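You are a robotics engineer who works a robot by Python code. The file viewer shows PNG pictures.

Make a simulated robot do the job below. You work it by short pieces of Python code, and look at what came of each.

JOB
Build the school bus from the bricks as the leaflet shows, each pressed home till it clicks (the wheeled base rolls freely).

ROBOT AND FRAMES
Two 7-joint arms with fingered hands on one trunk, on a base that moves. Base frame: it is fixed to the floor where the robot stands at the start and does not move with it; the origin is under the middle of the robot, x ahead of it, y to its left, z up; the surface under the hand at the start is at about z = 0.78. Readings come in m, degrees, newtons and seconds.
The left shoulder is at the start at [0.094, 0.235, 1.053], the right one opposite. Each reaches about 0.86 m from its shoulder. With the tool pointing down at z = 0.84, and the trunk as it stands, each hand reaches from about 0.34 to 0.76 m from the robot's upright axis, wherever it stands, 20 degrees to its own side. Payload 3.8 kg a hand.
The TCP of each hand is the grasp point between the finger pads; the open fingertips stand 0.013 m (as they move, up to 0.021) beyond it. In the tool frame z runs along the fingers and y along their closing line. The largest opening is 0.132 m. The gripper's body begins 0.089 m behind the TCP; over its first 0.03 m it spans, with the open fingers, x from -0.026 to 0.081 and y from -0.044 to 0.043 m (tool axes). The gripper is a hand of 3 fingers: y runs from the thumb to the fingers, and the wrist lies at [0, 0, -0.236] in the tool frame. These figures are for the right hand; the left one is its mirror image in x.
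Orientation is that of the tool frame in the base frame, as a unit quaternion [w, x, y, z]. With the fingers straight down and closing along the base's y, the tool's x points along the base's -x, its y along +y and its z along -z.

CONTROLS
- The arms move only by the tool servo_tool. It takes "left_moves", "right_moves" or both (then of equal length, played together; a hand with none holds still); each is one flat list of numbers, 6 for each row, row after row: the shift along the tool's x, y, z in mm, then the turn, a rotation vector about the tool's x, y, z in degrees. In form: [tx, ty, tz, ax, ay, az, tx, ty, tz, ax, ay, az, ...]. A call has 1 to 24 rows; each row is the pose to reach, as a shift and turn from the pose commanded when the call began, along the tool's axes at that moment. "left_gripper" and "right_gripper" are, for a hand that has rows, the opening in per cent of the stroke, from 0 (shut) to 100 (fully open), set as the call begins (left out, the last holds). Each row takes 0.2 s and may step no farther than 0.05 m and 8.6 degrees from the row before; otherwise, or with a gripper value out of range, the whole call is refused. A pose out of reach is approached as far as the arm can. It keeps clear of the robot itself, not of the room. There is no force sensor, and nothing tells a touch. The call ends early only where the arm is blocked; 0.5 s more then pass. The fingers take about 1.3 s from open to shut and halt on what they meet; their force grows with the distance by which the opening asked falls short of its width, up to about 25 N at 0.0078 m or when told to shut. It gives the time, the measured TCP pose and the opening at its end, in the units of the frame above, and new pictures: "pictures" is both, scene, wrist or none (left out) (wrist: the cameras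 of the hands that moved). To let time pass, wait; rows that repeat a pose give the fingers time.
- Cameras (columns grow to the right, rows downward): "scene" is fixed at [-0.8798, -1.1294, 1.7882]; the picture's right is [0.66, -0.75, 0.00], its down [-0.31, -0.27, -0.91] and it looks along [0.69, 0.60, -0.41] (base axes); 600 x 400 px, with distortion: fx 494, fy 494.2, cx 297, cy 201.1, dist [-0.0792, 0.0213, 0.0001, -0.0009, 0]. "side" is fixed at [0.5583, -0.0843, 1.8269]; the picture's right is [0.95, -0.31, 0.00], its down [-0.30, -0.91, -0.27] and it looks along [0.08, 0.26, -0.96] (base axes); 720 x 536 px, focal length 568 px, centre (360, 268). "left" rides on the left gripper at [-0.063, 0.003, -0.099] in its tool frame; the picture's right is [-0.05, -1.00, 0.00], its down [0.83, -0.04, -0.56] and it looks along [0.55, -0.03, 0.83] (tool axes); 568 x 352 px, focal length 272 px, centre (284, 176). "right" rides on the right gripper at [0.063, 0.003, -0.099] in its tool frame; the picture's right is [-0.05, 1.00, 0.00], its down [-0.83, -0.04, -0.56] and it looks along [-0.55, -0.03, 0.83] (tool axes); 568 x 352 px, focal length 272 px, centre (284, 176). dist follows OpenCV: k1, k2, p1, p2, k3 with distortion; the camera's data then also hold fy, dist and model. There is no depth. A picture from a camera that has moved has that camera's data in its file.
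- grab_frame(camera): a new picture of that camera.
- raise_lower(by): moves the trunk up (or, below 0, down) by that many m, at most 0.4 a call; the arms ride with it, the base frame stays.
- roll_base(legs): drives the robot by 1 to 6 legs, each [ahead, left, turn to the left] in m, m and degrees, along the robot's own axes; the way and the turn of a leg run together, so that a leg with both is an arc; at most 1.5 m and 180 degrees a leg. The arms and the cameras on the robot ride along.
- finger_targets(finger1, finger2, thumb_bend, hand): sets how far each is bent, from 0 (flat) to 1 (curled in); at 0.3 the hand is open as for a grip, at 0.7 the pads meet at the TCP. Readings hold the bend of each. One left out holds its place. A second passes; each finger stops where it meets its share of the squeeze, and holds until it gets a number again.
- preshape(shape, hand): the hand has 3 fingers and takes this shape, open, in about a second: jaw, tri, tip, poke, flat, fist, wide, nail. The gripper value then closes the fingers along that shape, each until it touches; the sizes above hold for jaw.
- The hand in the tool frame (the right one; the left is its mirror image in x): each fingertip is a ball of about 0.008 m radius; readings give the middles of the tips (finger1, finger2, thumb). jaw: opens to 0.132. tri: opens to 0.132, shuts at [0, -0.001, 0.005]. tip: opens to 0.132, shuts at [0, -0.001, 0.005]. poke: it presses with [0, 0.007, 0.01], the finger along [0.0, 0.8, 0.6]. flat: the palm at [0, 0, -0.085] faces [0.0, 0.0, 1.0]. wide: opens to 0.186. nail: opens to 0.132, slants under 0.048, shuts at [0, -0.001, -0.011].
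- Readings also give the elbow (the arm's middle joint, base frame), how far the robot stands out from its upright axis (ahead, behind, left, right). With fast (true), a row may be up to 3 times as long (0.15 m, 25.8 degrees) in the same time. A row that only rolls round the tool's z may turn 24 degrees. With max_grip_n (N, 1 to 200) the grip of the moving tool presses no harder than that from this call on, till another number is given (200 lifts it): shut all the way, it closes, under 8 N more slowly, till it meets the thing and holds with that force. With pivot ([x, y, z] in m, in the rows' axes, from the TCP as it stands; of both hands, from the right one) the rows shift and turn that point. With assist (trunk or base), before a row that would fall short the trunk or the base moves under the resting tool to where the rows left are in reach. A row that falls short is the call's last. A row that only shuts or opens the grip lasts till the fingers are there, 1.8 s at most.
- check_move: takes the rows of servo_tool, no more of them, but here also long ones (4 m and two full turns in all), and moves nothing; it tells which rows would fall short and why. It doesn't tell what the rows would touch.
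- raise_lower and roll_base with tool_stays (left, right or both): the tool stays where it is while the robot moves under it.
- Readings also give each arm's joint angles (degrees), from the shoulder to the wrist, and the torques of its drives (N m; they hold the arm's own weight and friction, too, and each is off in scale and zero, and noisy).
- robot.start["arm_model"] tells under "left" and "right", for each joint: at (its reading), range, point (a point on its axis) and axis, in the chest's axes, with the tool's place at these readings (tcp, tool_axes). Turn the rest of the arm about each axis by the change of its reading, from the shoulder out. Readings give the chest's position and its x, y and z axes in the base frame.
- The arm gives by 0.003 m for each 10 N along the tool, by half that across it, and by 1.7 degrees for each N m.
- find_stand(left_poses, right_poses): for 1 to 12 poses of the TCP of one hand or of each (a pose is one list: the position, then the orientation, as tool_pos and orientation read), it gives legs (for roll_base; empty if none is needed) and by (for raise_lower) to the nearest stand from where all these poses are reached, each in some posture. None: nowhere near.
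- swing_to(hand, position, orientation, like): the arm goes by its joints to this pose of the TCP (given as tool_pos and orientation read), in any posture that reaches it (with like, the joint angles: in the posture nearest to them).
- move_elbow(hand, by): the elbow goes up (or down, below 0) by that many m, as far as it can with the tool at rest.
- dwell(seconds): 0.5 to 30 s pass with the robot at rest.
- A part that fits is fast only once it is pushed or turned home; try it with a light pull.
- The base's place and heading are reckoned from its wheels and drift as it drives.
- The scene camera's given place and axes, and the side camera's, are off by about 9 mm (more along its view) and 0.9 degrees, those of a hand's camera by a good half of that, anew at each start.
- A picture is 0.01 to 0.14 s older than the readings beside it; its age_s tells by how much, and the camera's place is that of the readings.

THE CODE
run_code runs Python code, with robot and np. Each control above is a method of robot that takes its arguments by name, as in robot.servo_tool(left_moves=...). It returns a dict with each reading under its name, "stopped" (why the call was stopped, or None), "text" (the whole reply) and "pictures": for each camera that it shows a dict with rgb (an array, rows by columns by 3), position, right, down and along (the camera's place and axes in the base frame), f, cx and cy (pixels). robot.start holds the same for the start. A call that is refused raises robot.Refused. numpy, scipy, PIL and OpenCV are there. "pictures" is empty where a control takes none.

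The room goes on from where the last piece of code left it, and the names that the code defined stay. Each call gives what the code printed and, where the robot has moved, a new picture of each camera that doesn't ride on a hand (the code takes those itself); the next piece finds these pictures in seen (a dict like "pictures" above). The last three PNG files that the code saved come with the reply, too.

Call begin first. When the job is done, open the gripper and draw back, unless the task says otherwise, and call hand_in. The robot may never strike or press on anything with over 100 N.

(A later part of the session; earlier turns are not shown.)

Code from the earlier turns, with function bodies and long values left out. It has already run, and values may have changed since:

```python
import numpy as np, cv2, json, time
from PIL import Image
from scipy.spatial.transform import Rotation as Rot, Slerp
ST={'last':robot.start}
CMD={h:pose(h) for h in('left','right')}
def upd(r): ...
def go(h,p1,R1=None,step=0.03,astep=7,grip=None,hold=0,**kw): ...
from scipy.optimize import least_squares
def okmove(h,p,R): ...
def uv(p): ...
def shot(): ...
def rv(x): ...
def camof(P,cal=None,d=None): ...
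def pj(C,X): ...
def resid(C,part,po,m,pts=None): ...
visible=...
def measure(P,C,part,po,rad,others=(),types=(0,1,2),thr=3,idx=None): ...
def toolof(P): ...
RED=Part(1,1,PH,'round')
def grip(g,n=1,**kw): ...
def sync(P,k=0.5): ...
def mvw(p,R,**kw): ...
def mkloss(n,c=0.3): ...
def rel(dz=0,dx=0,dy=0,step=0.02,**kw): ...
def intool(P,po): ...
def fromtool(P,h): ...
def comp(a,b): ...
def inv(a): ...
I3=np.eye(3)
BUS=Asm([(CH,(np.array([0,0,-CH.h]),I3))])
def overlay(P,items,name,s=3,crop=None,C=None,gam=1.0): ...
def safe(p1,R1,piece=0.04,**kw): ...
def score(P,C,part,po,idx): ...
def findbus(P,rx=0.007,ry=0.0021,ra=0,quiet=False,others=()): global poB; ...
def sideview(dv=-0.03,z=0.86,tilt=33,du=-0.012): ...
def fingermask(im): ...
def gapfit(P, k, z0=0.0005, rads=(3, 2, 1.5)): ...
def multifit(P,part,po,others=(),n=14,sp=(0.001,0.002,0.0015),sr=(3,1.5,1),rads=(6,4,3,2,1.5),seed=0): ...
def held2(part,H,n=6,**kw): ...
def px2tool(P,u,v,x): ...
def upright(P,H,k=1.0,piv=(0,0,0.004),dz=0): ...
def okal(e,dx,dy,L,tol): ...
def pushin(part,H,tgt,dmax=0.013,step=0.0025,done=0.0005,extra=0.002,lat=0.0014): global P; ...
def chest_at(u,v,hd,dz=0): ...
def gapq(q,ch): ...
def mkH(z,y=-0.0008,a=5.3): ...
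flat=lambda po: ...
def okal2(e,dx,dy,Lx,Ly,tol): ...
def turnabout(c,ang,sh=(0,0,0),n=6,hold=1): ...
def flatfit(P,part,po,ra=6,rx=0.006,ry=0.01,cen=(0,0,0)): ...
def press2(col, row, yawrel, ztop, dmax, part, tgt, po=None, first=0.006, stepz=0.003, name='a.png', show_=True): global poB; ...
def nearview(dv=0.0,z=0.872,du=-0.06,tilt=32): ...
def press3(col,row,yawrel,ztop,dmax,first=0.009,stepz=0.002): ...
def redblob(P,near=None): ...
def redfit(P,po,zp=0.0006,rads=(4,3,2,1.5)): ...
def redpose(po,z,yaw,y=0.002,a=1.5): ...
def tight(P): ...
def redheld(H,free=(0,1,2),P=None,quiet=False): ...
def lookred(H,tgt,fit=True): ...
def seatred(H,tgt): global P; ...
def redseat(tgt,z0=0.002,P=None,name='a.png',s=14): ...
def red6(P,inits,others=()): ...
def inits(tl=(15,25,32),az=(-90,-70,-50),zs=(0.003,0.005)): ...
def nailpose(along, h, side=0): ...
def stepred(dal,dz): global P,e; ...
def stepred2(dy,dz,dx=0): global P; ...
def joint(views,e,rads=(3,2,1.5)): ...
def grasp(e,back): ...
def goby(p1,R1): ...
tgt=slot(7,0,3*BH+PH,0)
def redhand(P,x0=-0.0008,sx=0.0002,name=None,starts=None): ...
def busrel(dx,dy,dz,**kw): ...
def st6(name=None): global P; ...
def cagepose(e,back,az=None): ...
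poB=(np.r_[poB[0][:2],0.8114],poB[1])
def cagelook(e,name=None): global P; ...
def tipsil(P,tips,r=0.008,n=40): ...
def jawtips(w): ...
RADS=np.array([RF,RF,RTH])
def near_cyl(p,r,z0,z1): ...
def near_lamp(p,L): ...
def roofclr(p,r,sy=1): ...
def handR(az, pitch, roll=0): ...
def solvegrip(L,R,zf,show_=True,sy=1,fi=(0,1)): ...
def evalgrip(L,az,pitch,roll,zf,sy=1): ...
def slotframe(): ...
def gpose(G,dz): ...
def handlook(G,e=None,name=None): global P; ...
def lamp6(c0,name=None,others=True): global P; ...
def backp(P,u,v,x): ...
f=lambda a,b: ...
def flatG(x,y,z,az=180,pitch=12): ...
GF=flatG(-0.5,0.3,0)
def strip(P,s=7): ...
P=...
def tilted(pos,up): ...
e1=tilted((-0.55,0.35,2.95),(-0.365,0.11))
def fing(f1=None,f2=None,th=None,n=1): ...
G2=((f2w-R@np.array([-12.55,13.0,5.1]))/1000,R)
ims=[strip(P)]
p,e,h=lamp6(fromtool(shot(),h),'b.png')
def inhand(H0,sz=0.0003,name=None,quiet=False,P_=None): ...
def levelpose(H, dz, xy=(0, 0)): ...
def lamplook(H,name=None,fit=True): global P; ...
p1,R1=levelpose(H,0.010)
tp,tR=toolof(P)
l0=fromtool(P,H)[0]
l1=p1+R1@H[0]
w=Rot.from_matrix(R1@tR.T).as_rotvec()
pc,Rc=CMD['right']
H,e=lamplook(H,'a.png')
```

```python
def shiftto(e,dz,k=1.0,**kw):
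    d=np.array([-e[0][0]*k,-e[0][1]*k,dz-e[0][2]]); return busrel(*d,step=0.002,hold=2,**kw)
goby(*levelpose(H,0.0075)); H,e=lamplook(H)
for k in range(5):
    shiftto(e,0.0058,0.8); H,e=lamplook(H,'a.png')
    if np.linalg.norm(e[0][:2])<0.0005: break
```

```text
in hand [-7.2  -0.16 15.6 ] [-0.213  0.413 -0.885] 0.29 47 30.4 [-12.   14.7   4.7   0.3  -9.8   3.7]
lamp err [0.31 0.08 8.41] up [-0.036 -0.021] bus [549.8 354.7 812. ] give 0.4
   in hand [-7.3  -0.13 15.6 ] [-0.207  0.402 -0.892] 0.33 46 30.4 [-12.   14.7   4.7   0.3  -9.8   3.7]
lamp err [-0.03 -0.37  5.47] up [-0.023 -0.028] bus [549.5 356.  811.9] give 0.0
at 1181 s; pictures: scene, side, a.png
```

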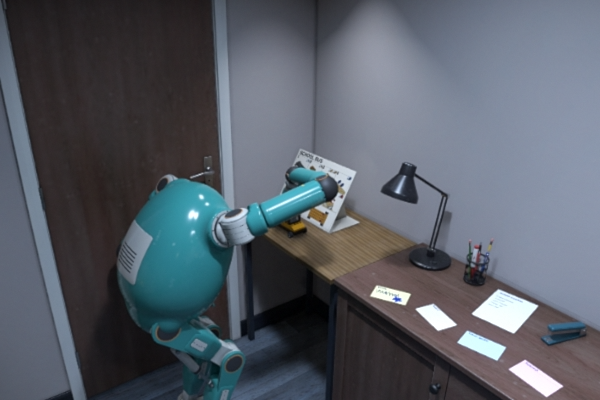

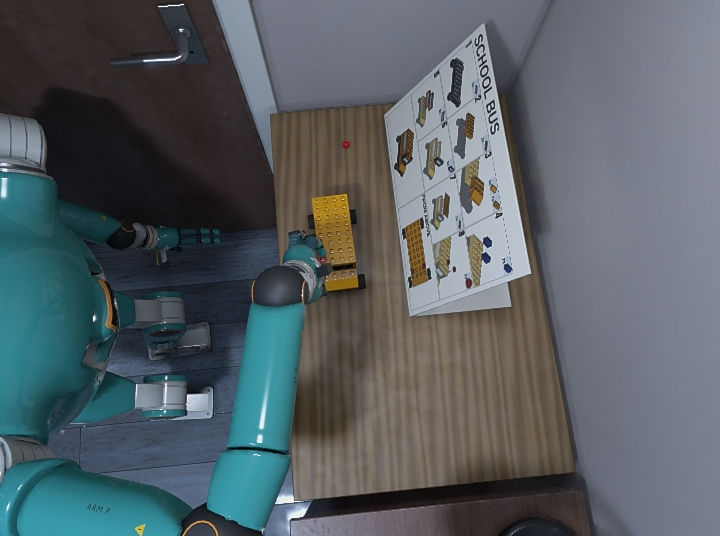

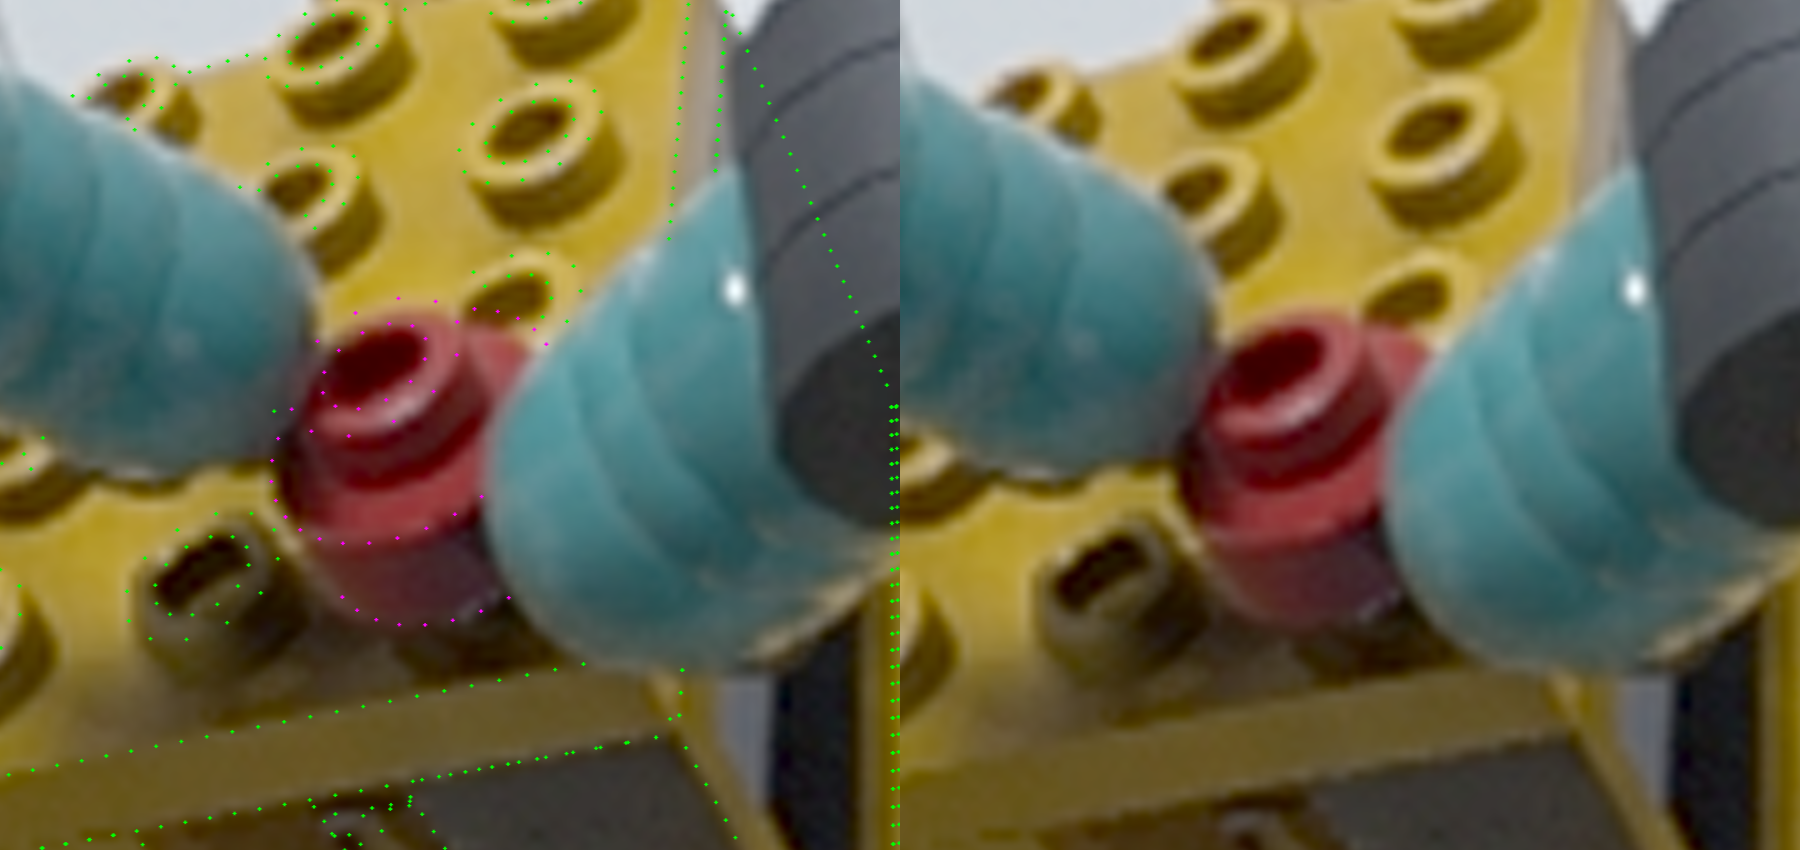

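```python
ims=[]
for k in range(4):
    if k==0: busrel(0,0.0002,-0.0013,step=0.0005,hold=2)
    else: rel(-0.0008,step=0.0004,hold=2)
    H,e=lamplook(H,'b.png'); ims.append(strip(P))
Image.fromarray(np.hstack(ims)).save('a.png')
```

```text
in hand [-7.05 -0.08 15.6 ] [-0.225  0.399 -0.889] 0.33 47 29.7 [-12.   14.7   4.7   0.3  -9.8   3.7]
lamp err [0.71 0.47 4.53] up [-0.023 -0.008] bus [549.4 355.3 811.5] give 0.5
   in hand [-7.48 -0.65 15.6 ] [-0.23   0.441 -0.867] 0.24 47 32.0 [-12.   14.7   4.7   0.3  -9.8   3.7]
lamp err [0.61 0.23 3.49] up [-0.07  -0.005] bus [549.5 355.6 811.3] give 0.3
   in hand [-8.02 -0.11 15.59] [-0.235  0.45  -0.862] 0.28 45 33.2 [-12.   14.7   4.7  -0.4  -7.5   4.2]
lamp err [0.64 0.6  3.2 ] up [-0.08  -0.002] bus [549.7 356.4 811.7] give 0.5
   in hand [-8.26  0.19 15.59] [-0.217  0.456 -0.863] 0.34 42 32.5 [-12.   14.7   4.7  -0.4  -7.5   4.2]
lamp err [0.38 0.63 3.01] up [-0.084 -0.02 ] bus [549.7 356.3 811.8] give 0.9
at 1185 s; pictures: scene, side, b.png, a.png
```

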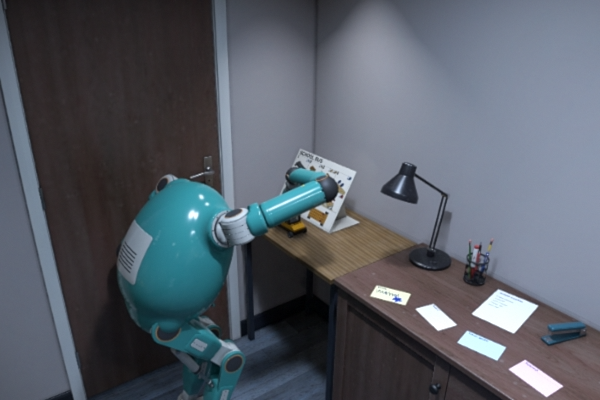

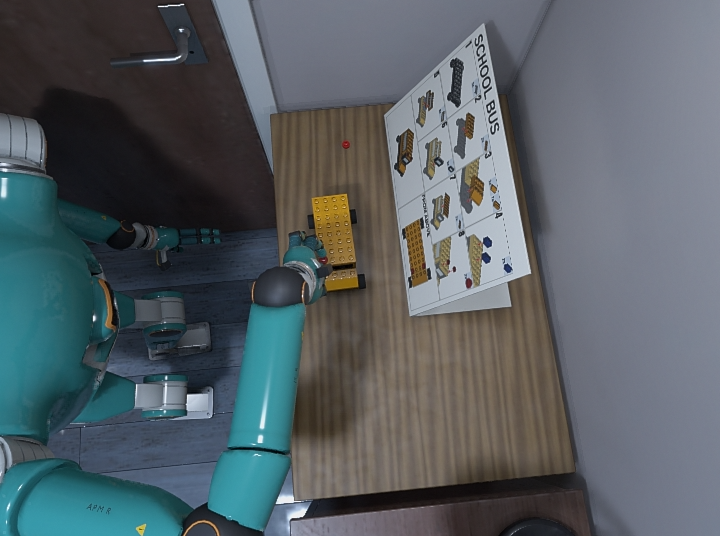

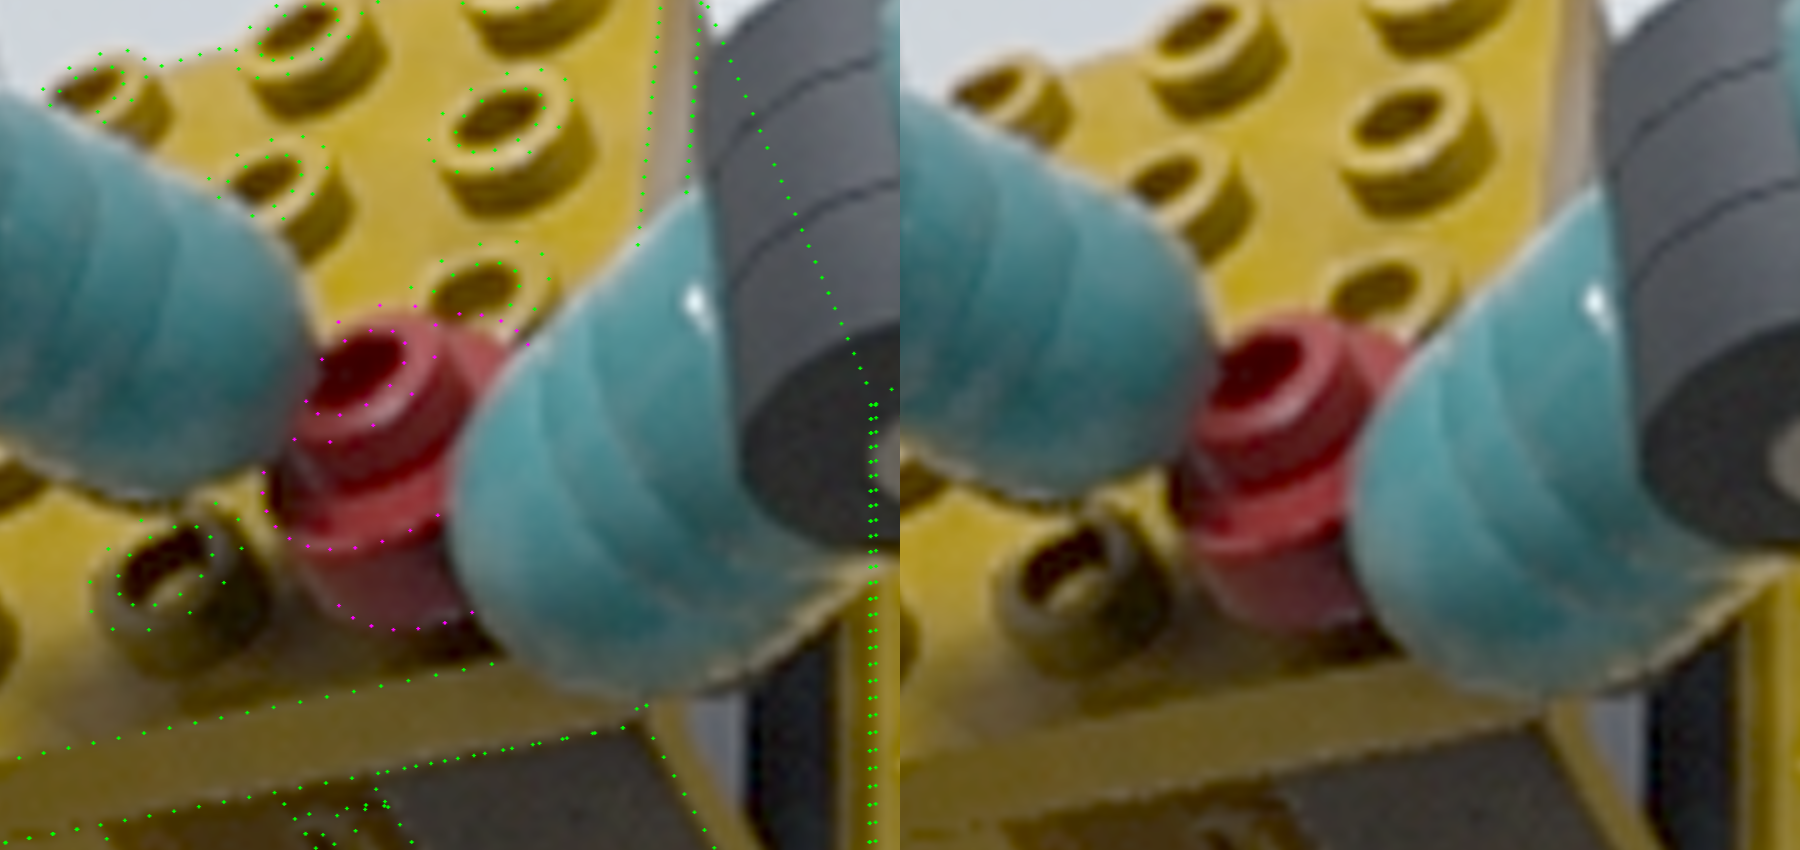

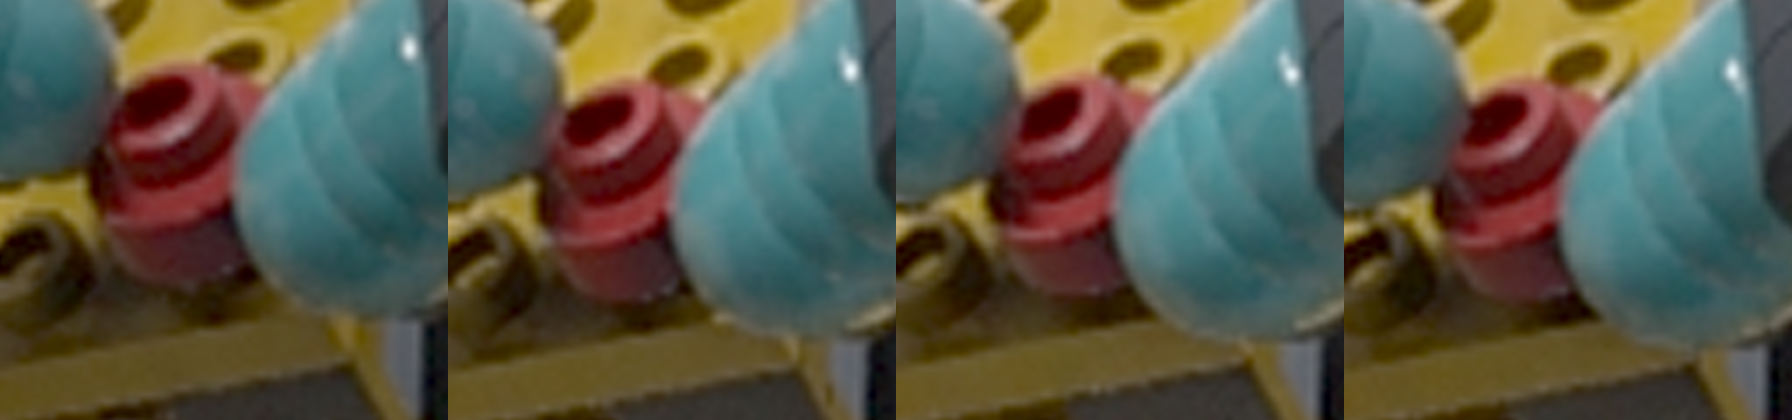

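```python
def tipsrel(idx=(1,2)):
    h=comp(inv(comp(poB,(tgt[0],I3))),toolof(P)); t=np.array(ST['last']['right_fingertips'])+[-0.00035,0,0]
    w=(h[0]+t@h[1].T)*1000; print('   tips',w[list(idx)].round(1).tolist(),'clr',[round(roofclr(w[i],RADS[i],SY),1) for i in idx])
SY=1
def turnlamp(H,e,k=1.0,dz=0,dxy=(0,0),**kw):
    # turn the hand about the lamp's bottom centre so that the lamp stands upright
    s=slotframe(); up=s[1]@e[1][:,2]; w=np.cross(up,[0,0,1])*k; tp,tR=toolof(P); l0=tp+tR@H[0]; pc,Rc=CMD['right']
    p1=l0-rv(w)@tR@H[0]+s[1]@np.array([dxy[0],dxy[1],dz]); return go('right',pc+(p1-tp),rv(w)@Rc,step=0.0005,astep=1.5,hold=2,**kw)
tipsrel()
ims=[]
turnlamp(H,e,0.9,-0.0003,max_grip_n=8); H,e=lamplook(H,'b.png'); tipsrel(); ims.append(strip(P))
rel(-0.001,step=0.0005,hold=2); H,e=lamplook(H,'b.png'); tipsrel(); ims.append(strip(P))
Image.fromarray(np.hstack(ims)).save('a.png')
```

```text
tips [[-8.8, 0.4, 19.2], [12.5, -7.6, 8.6]] clr [np.float64(7.1), np.float64(1.0)]
   in hand [-8.5  -0.31 15.58] [-0.204  0.476 -0.855] 0.41 53 33.2 [-12.   14.7   4.7  -0.1 -11.1   4.5]
lamp err [-0.18  1.1   2.47] up [-0.026 -0.015] bus [549.4 355.1 811.5] give 0.8
   tips [[-8.5, 0.9, 19.5], [14.9, -7.1, 5.4]] clr [np.float64(7.5), np.float64(0.2)]
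   in hand [-8.65  0.73 15.58] [-0.253  0.515 -0.819] 0.66 43 28.6 [-11.6  16.5   5.1   0.9  -7.3   3.4]
lamp err [0.33 0.59 2.26] up [-0.079  0.034] bus [550.  357.1 812.1] give 1.1
   tips [[-8.8, -0.2, 19.2], [13.6, -9.3, 7.2]] clr [np.float64(7.1), np.float64(0.5)]
at 1189 s; pictures: scene, side, b.png, a.png
```

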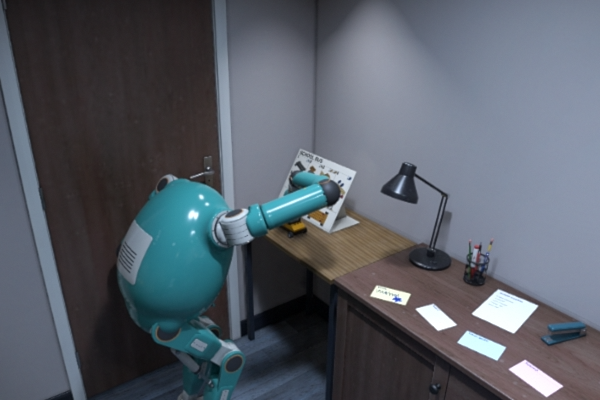

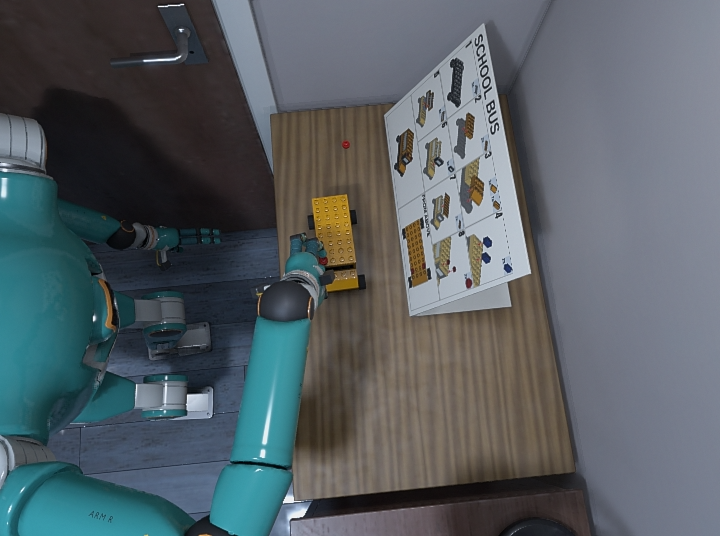

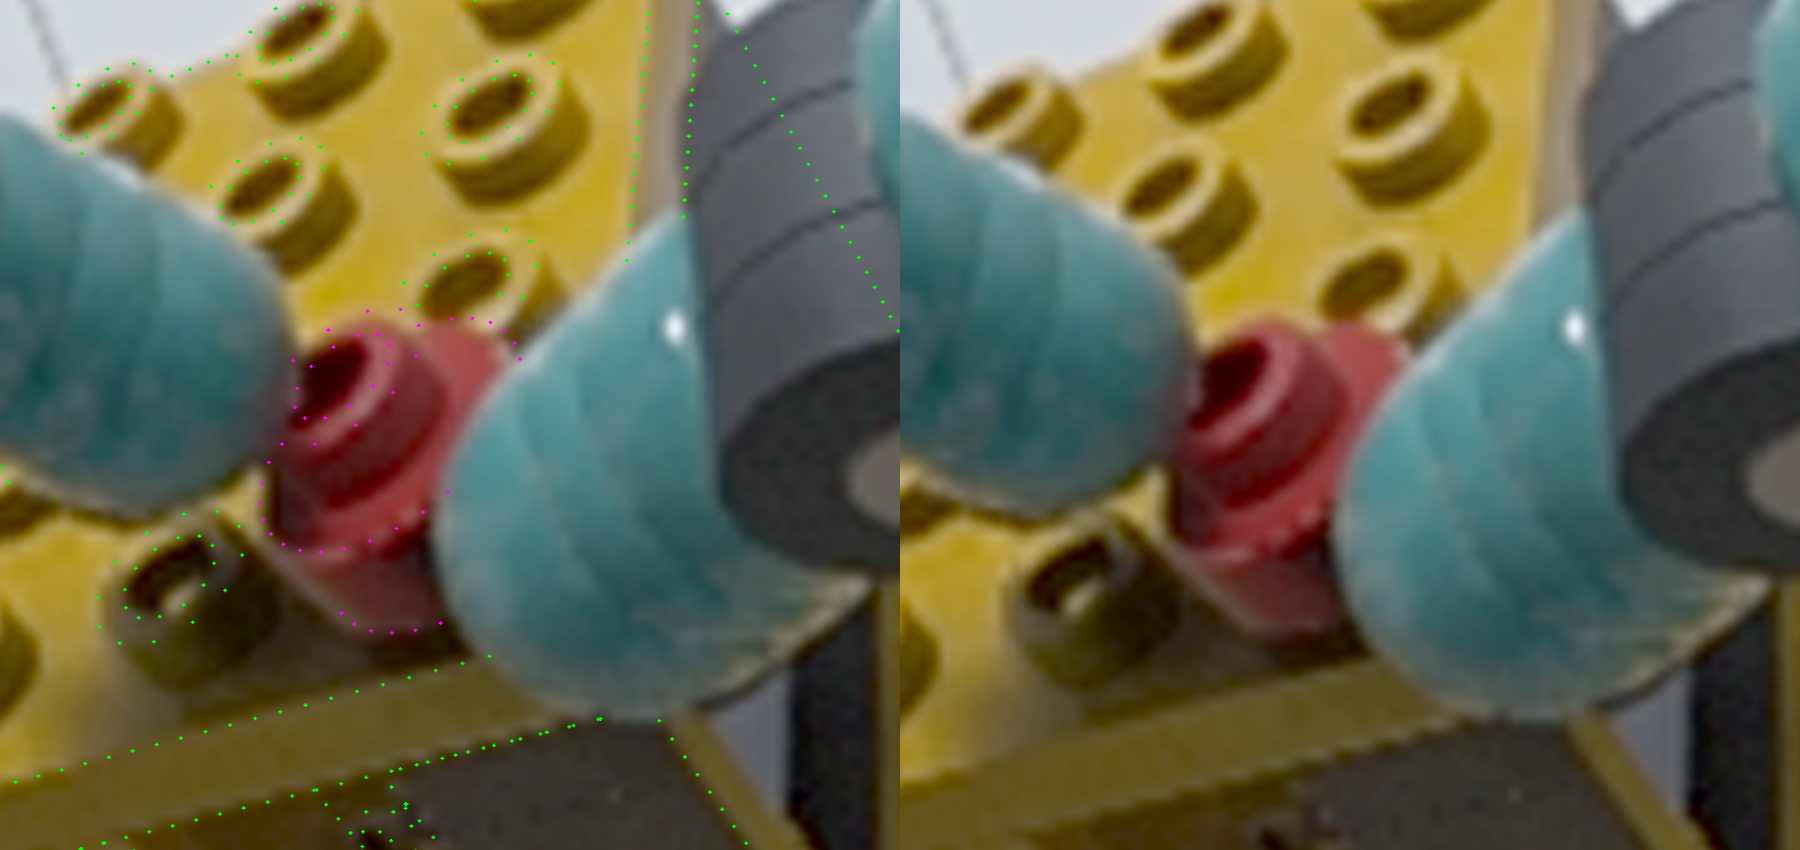

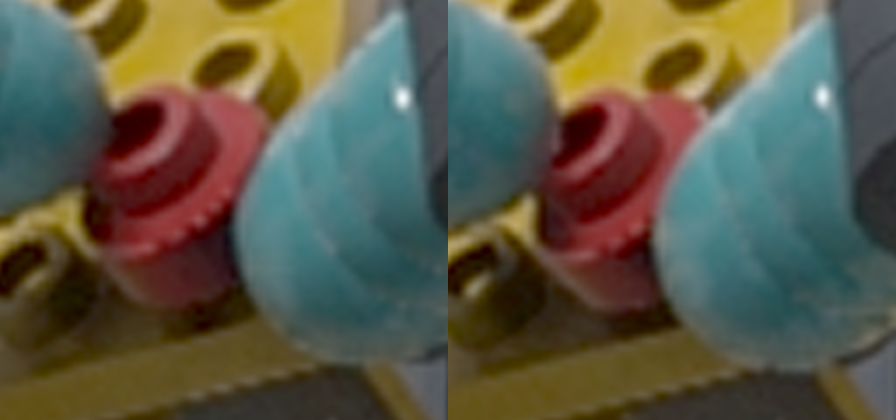

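```python
ims=[]
for k in range(3):
    rel(-0.0008,step=0.0004,hold=2); H,e=lamplook(H,'b.png'); tipsrel(); ims.append(strip(P))
    if np.hypot(*e[1][:2,2])>0.13: break
Image.fromarray(np.hstack(ims)).save('a.png')
```

```text
in hand [-9.25  2.22 15.58] [-0.203  0.569 -0.797] 0.45 54 33.5 [-12.3  17.2   7.3   0.3 -10.2   4.4]
lamp err [0.01 1.31 2.  ] up [-0.136 -0.019] bus [550.2 357.  811.5] give 0.8
   tips [[-9.4, 1.1, 16.7], [16.6, -7.8, 4.1]] clr [np.float64(4.5), np.float64(0.9)]
at 1193 s; pictures: scene, side, b.png, a.png
```

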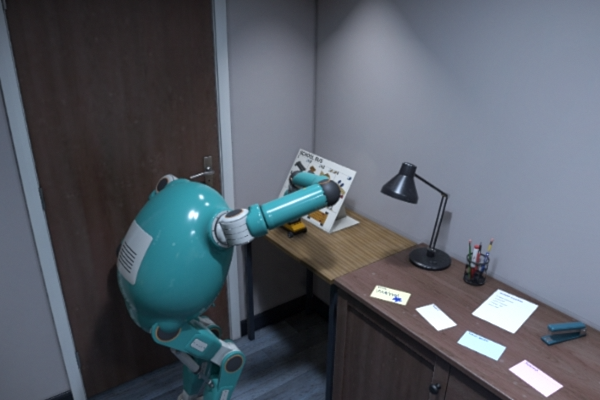

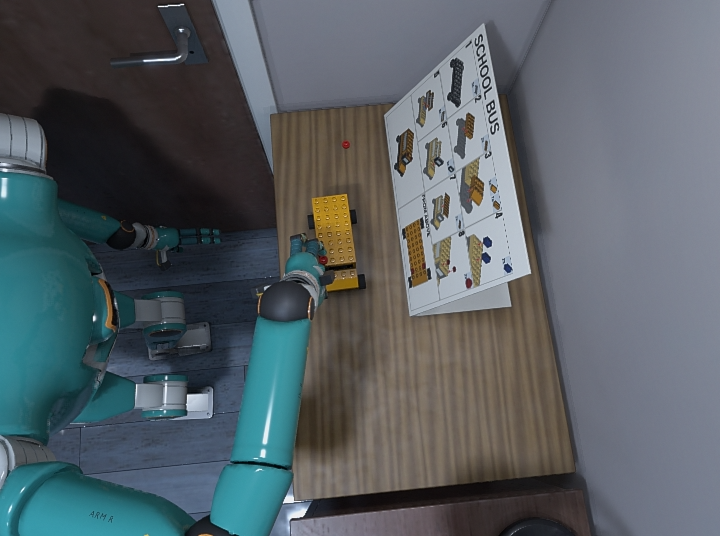

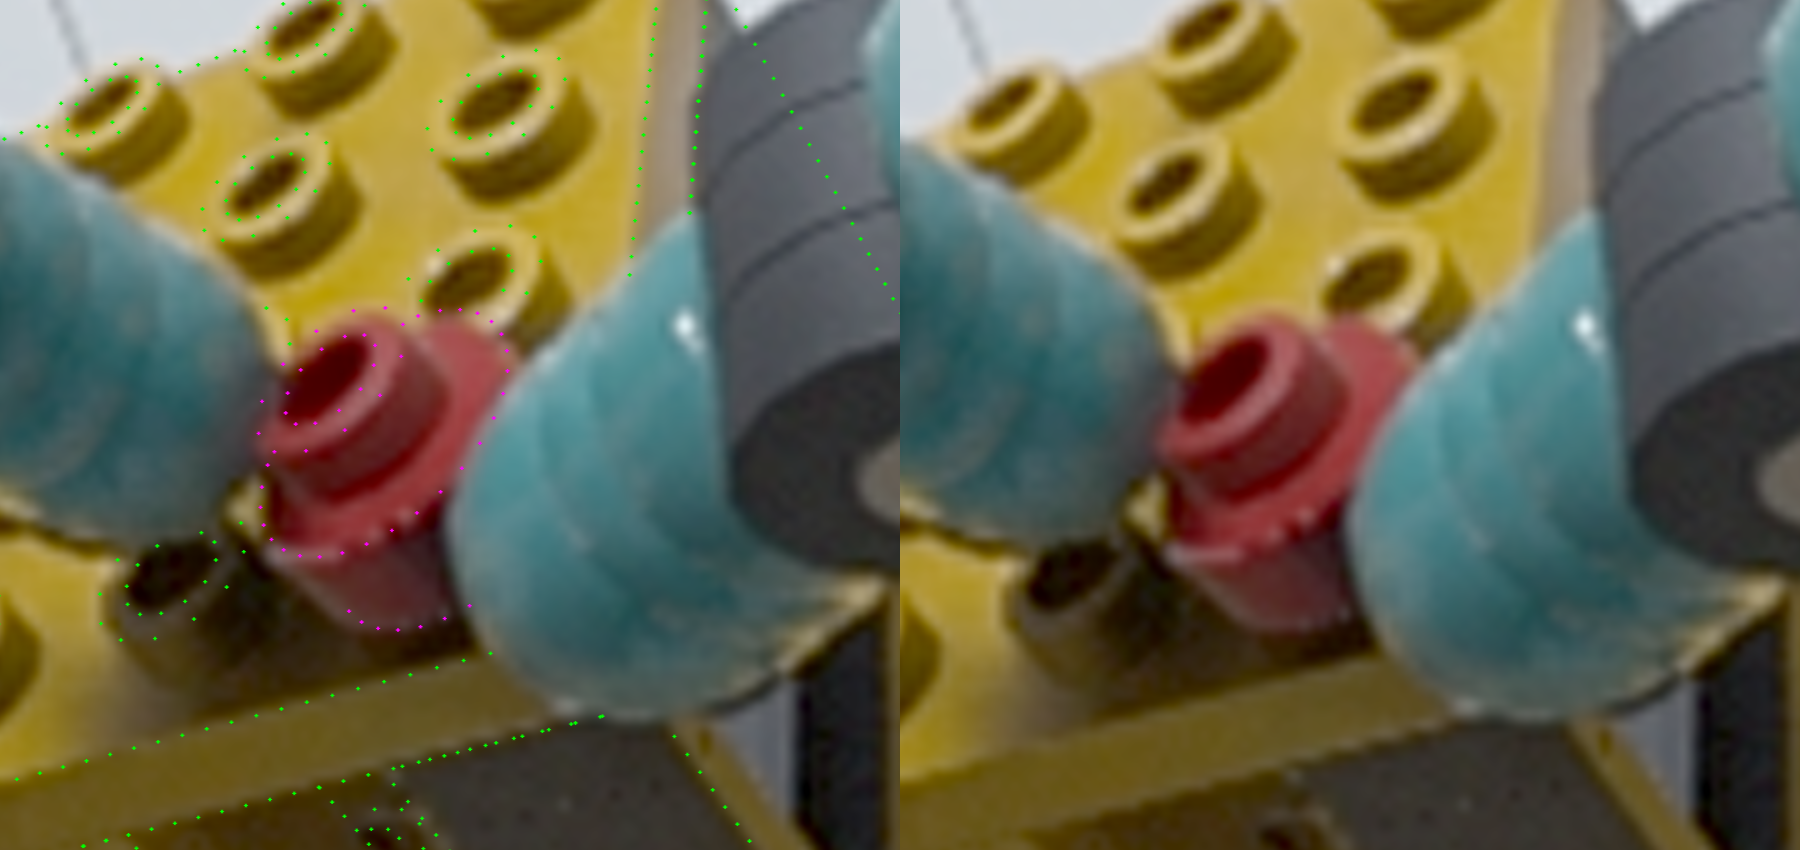

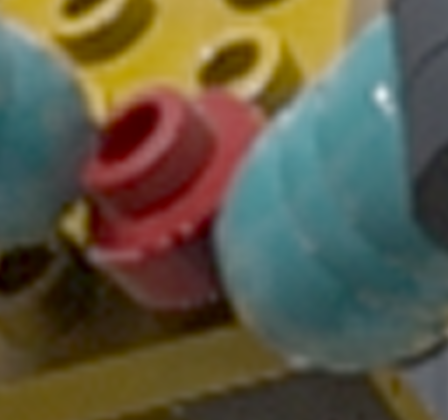

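```python
ims=[]
fing(None,0.58,None); P=shot(); findbus(P,0.004,0.0014,quiet=True); ims.append(strip(P))
fing(None,None,0.62); P=shot(); findbus(P,0.004,0.0014,quiet=True); ims.append(strip(P))
rel(0.004,step=0.002,hold=2)
p,e,h=lamp6(comp(poB,(tgt[0]+[0,0,0.003],I3)),'b.png'); ims.append(strip(P))
Image.fromarray(np.hstack(ims)).save('a.png')
P,x=redseat(tgt,0.003,name=None)
```

```text
bend [0.5, 0.58, 0.69] [ 12.1  40.5   5.4 -11.9  27.2   6.6   0.3 -10.2   4.4]
bend [0.5, 0.57, 0.62] [ 12.1  40.5   5.4 -11.9  28.7   5.   -0.3 -22.1   3.3]
rel [ 0.33 -0.47  3.72] up [-0.053 -0.054  0.997] tilt 4.3 (0.26, 64) 35.0
    in tool [-7.55  1.52 16.08] [-0.165  0.504 -0.848] give -0.6 bus [549.2 358.4 811.5] 0.0489 [ 12.1  40.5   5.4 -11.9  28.7   5.   -0.3 -22.1   3.3]
lamp gap 3.29 tilt [ 1.8 -3.1] 0.34 64 bus uvz [549.2 358.4 811.5] yaw -87.44 tilt [0.11 0.02]
at 1197 s; pictures: scene, side, b.png, a.png
```

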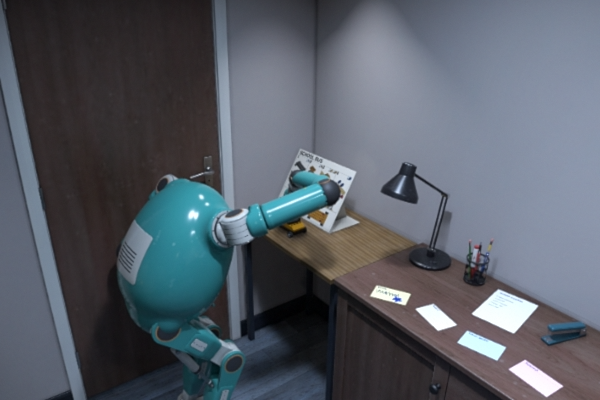

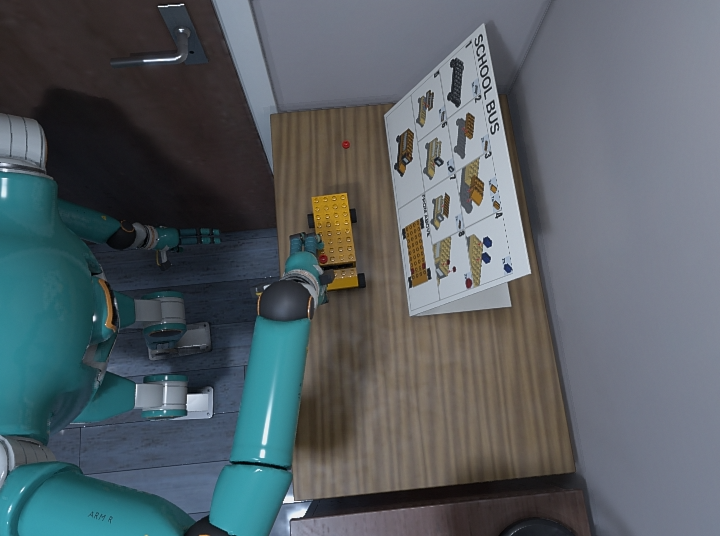

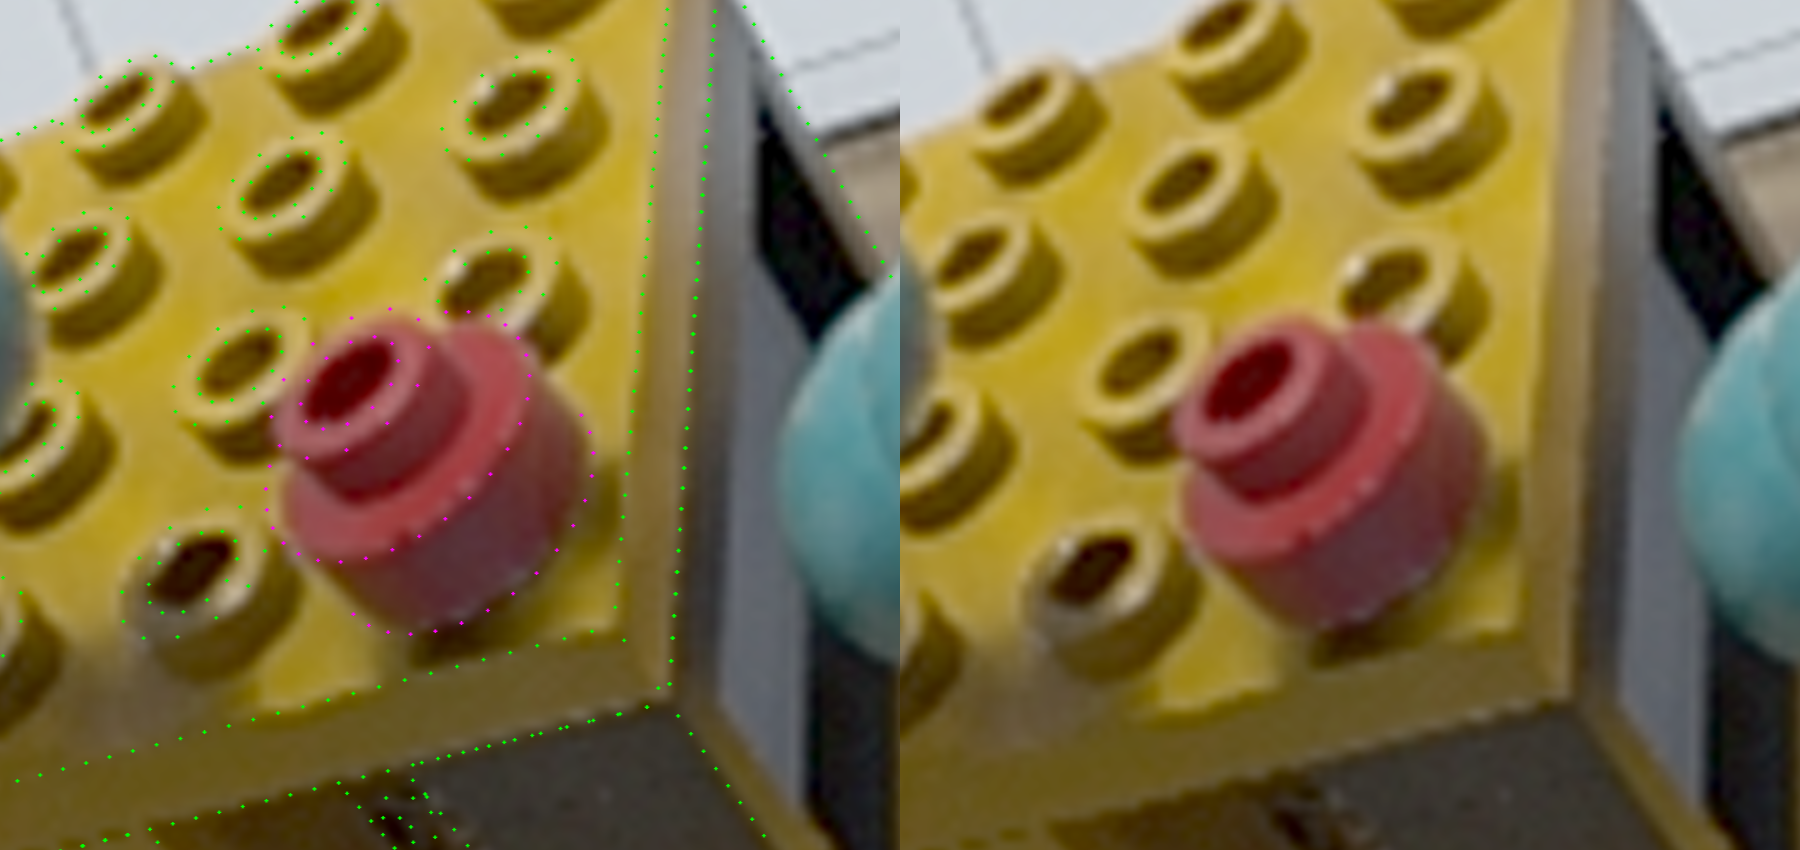

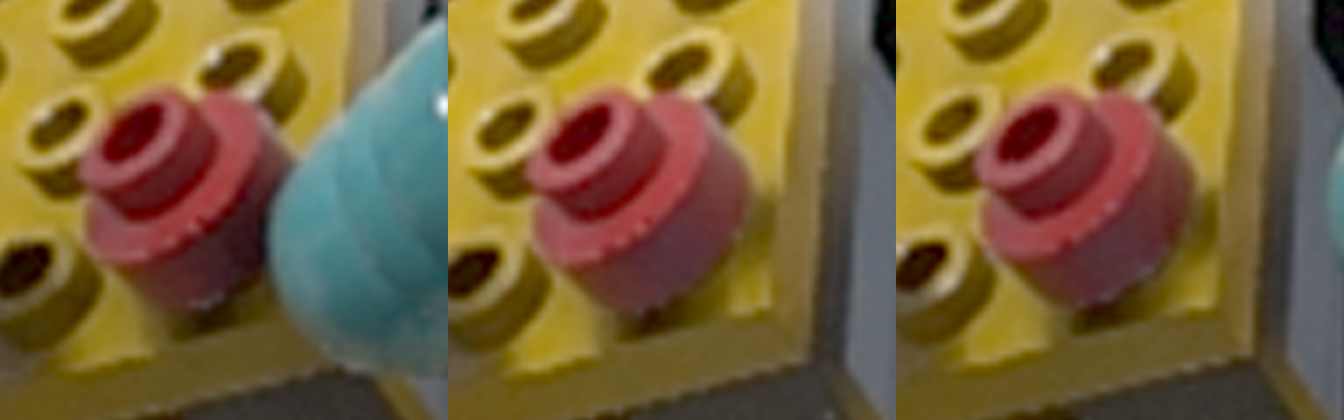

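```python
e1=tilted((0,0,3.3),(0,0))
def flatready(az=180,x=1.5):
    global GF
    upd(robot.preshape(shape='nail',hand='right'))
    GF=flatG(x,0,0,az)
    safe(*gpose(GF,0.045)); grip(20,6,max_grip_n=25); mvw(*gpose(GF,0.03),step=0.01,hold=1); P_=shot(); sync(P_,0.7); findbus(P_); handlook(GF,e1)
    goby(*gpose(GF,0.021)); d=handlook(GF,e1)
    for k in range(5):
        busrel(-d[0]*0.0007,-d[1]*0.0007,0.0162-d[2]/1000,step=0.002,hold=2); d=handlook(GF,e1,'b.png')
        if abs(d[1])<0.4 and abs(d[0])<1.0: break
    return d
rel(0.04,step=0.01)
d=flatready()
```

```text
at [0.5263 0.3501 0.9212] elbow [0.4104 0.0276 1.1712] gap 0.194 [136.5, 32.7, -89.9, 76.9, 116.1, -73.6, -21.4]
bus uvz [549.3 358.  811.2] yaw -87.61 tilt [0.01 0.02] (0.26, 1470)
hand err [-0.85 -0.53 28.2 ] [-0.2 -0.   0.3] bus [549.4 357.9 811.2] -100.3 give -0.6 0.0276 [ 12.   21.5 -10.1 -11.7  20.4 -10.7  -0.5 -21.8 -12.3]
hand err [-0.11 -0.82 21.34] [-0.2 -0.  -0.2] bus [548.6 357.3 812.3] -100.2 give 0.8 0.0276 [ 12.   21.5 -10.1 -11.7  20.4 -10.7  -0.5 -21.8 -12.3]
hand err [ 0.12 -0.76 16.66] [-0.1 -0.  -0.2] bus [549.4 357.4 812.3] -100.3 give 1.3 0.0276 [ 12.   21.5 -10.1 -11.7  20.4 -10.7  -0.5 -21.8 -12.3]
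hand err [-0.07  0.18 16.65] [-0.2 -0.  -0.2] bus [550.1 357.2 811.9] -100.3 give 1.3 0.0276 [ 12.   21.5 -10.1 -11.7  20.4 -10.7  -0.5 -21.8 -12.3]
at 1207 s; pictures: scene, side, b.png
```

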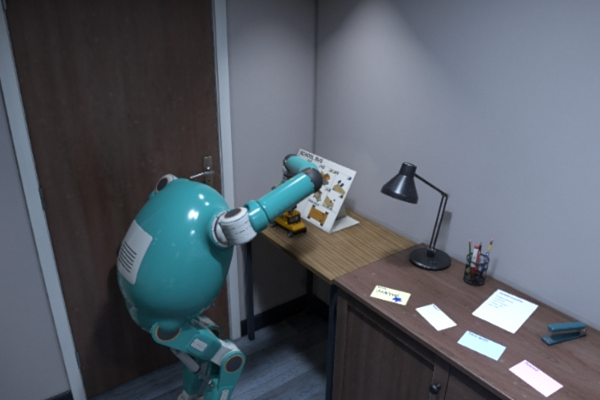

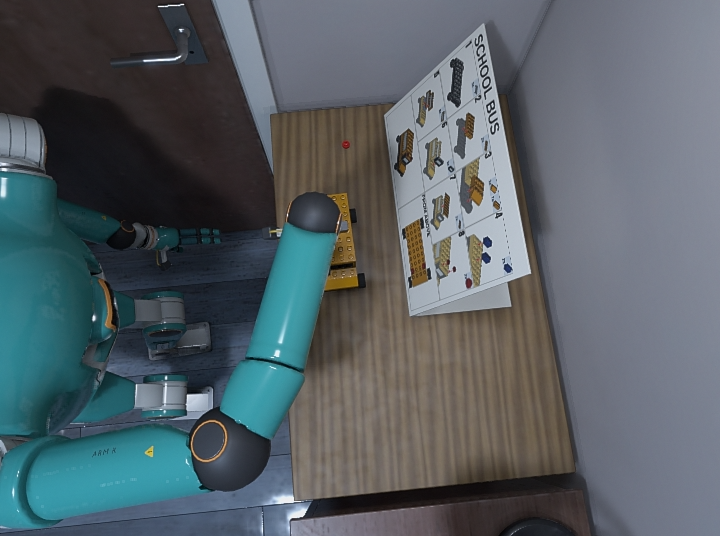

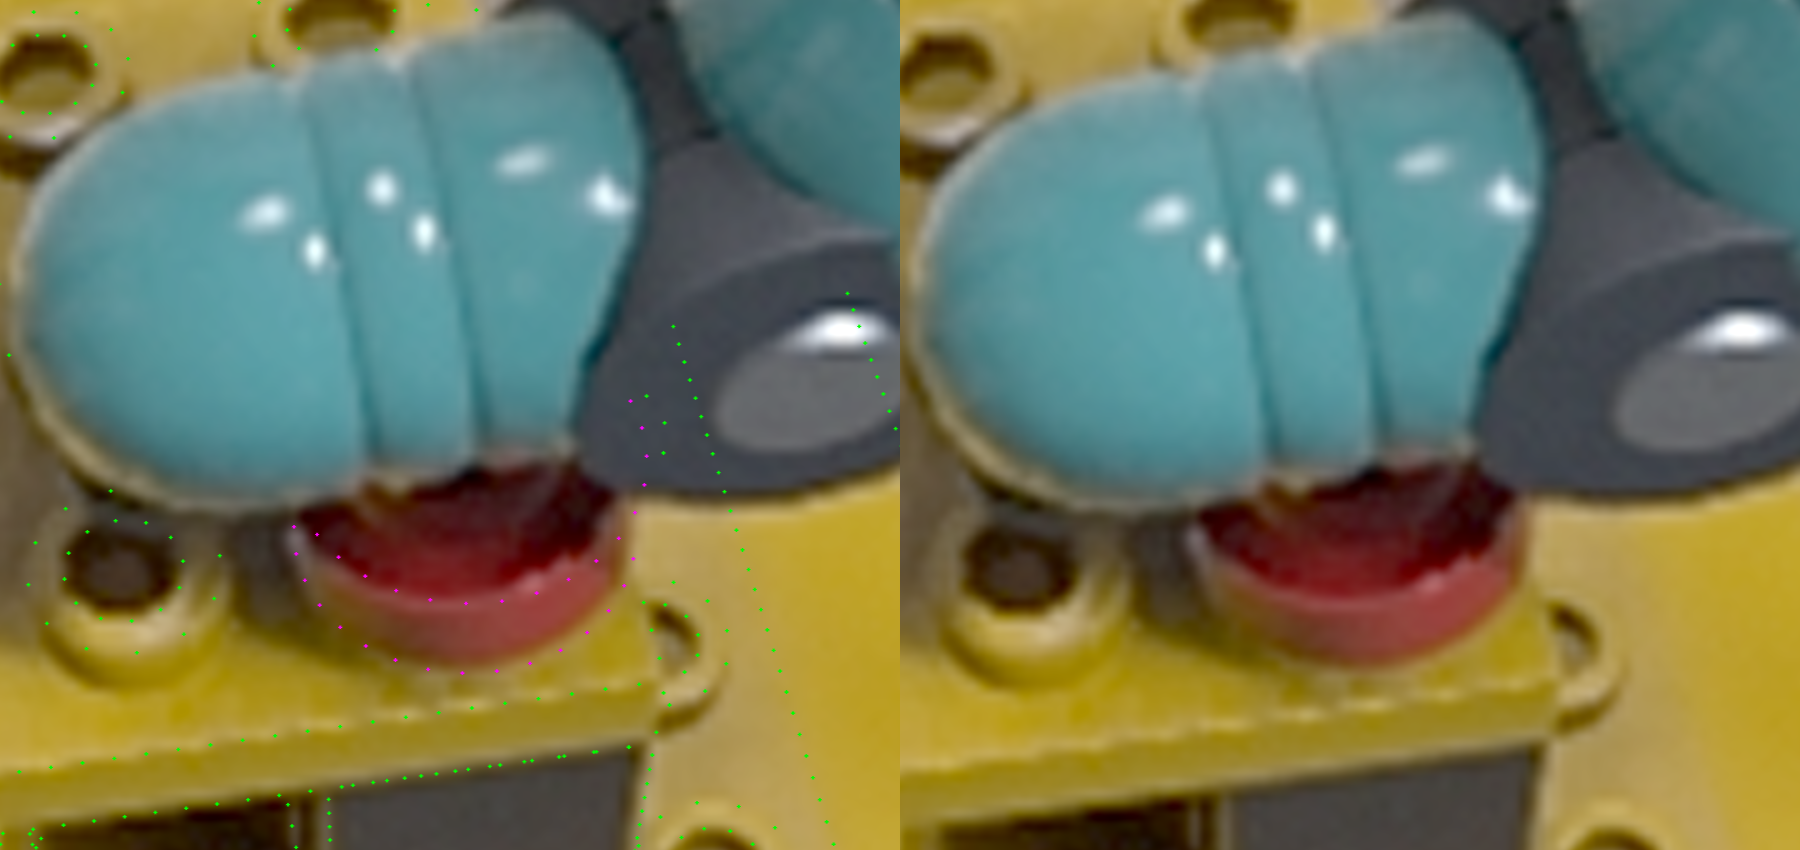

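```python
ims=[]
for dz in (0.003,0.0015,0.0015,0.0015):
    rel(-dz,step=0.0005,hold=2); d=handlook(GF,e1); ims.append(strip(P))
Image.fromarray(np.hstack(ims)).save('a.png')
```

```text
hand err [-0.14  0.97 14.09] [-0.1  0.  -0.2] bus [549.5 356.8 811.3] -100.3 give 1.2 0.0276 [ 12.   21.5 -10.1 -11.7  20.4 -10.7  -0.5 -21.8 -12.3]
hand err [-0.64  0.93 13.39] [-0.1 -0.1 -0.2] bus [550.1 355.6 812. ] -100.3 give 2.7 0.0265 [ 12.   21.5 -10.1 -11.7  20.4 -10.7  -0.5 -21.8 -12.3]
hand err [-0.18  1.46 12.66] [-0.1 -0.1 -0.2] bus [549.3 357.8 811. ] -100.4 give 2.5 0.0264 [ 12.   21.5 -10.1 -11.7  20.4 -10.7  -0.5 -21.8 -12.3]
hand err [-0.44  0.97 11.81] [-0.1 -0.2 -0.2] bus [549.  357.3 811.8] -100.3 give 3.9 0.0268 [ 12.   21.5 -10.1 -11.7  20.4 -10.7  -0.6 -23.2 -11.3]
at 1213 s; pictures: scene, side, a.png
```

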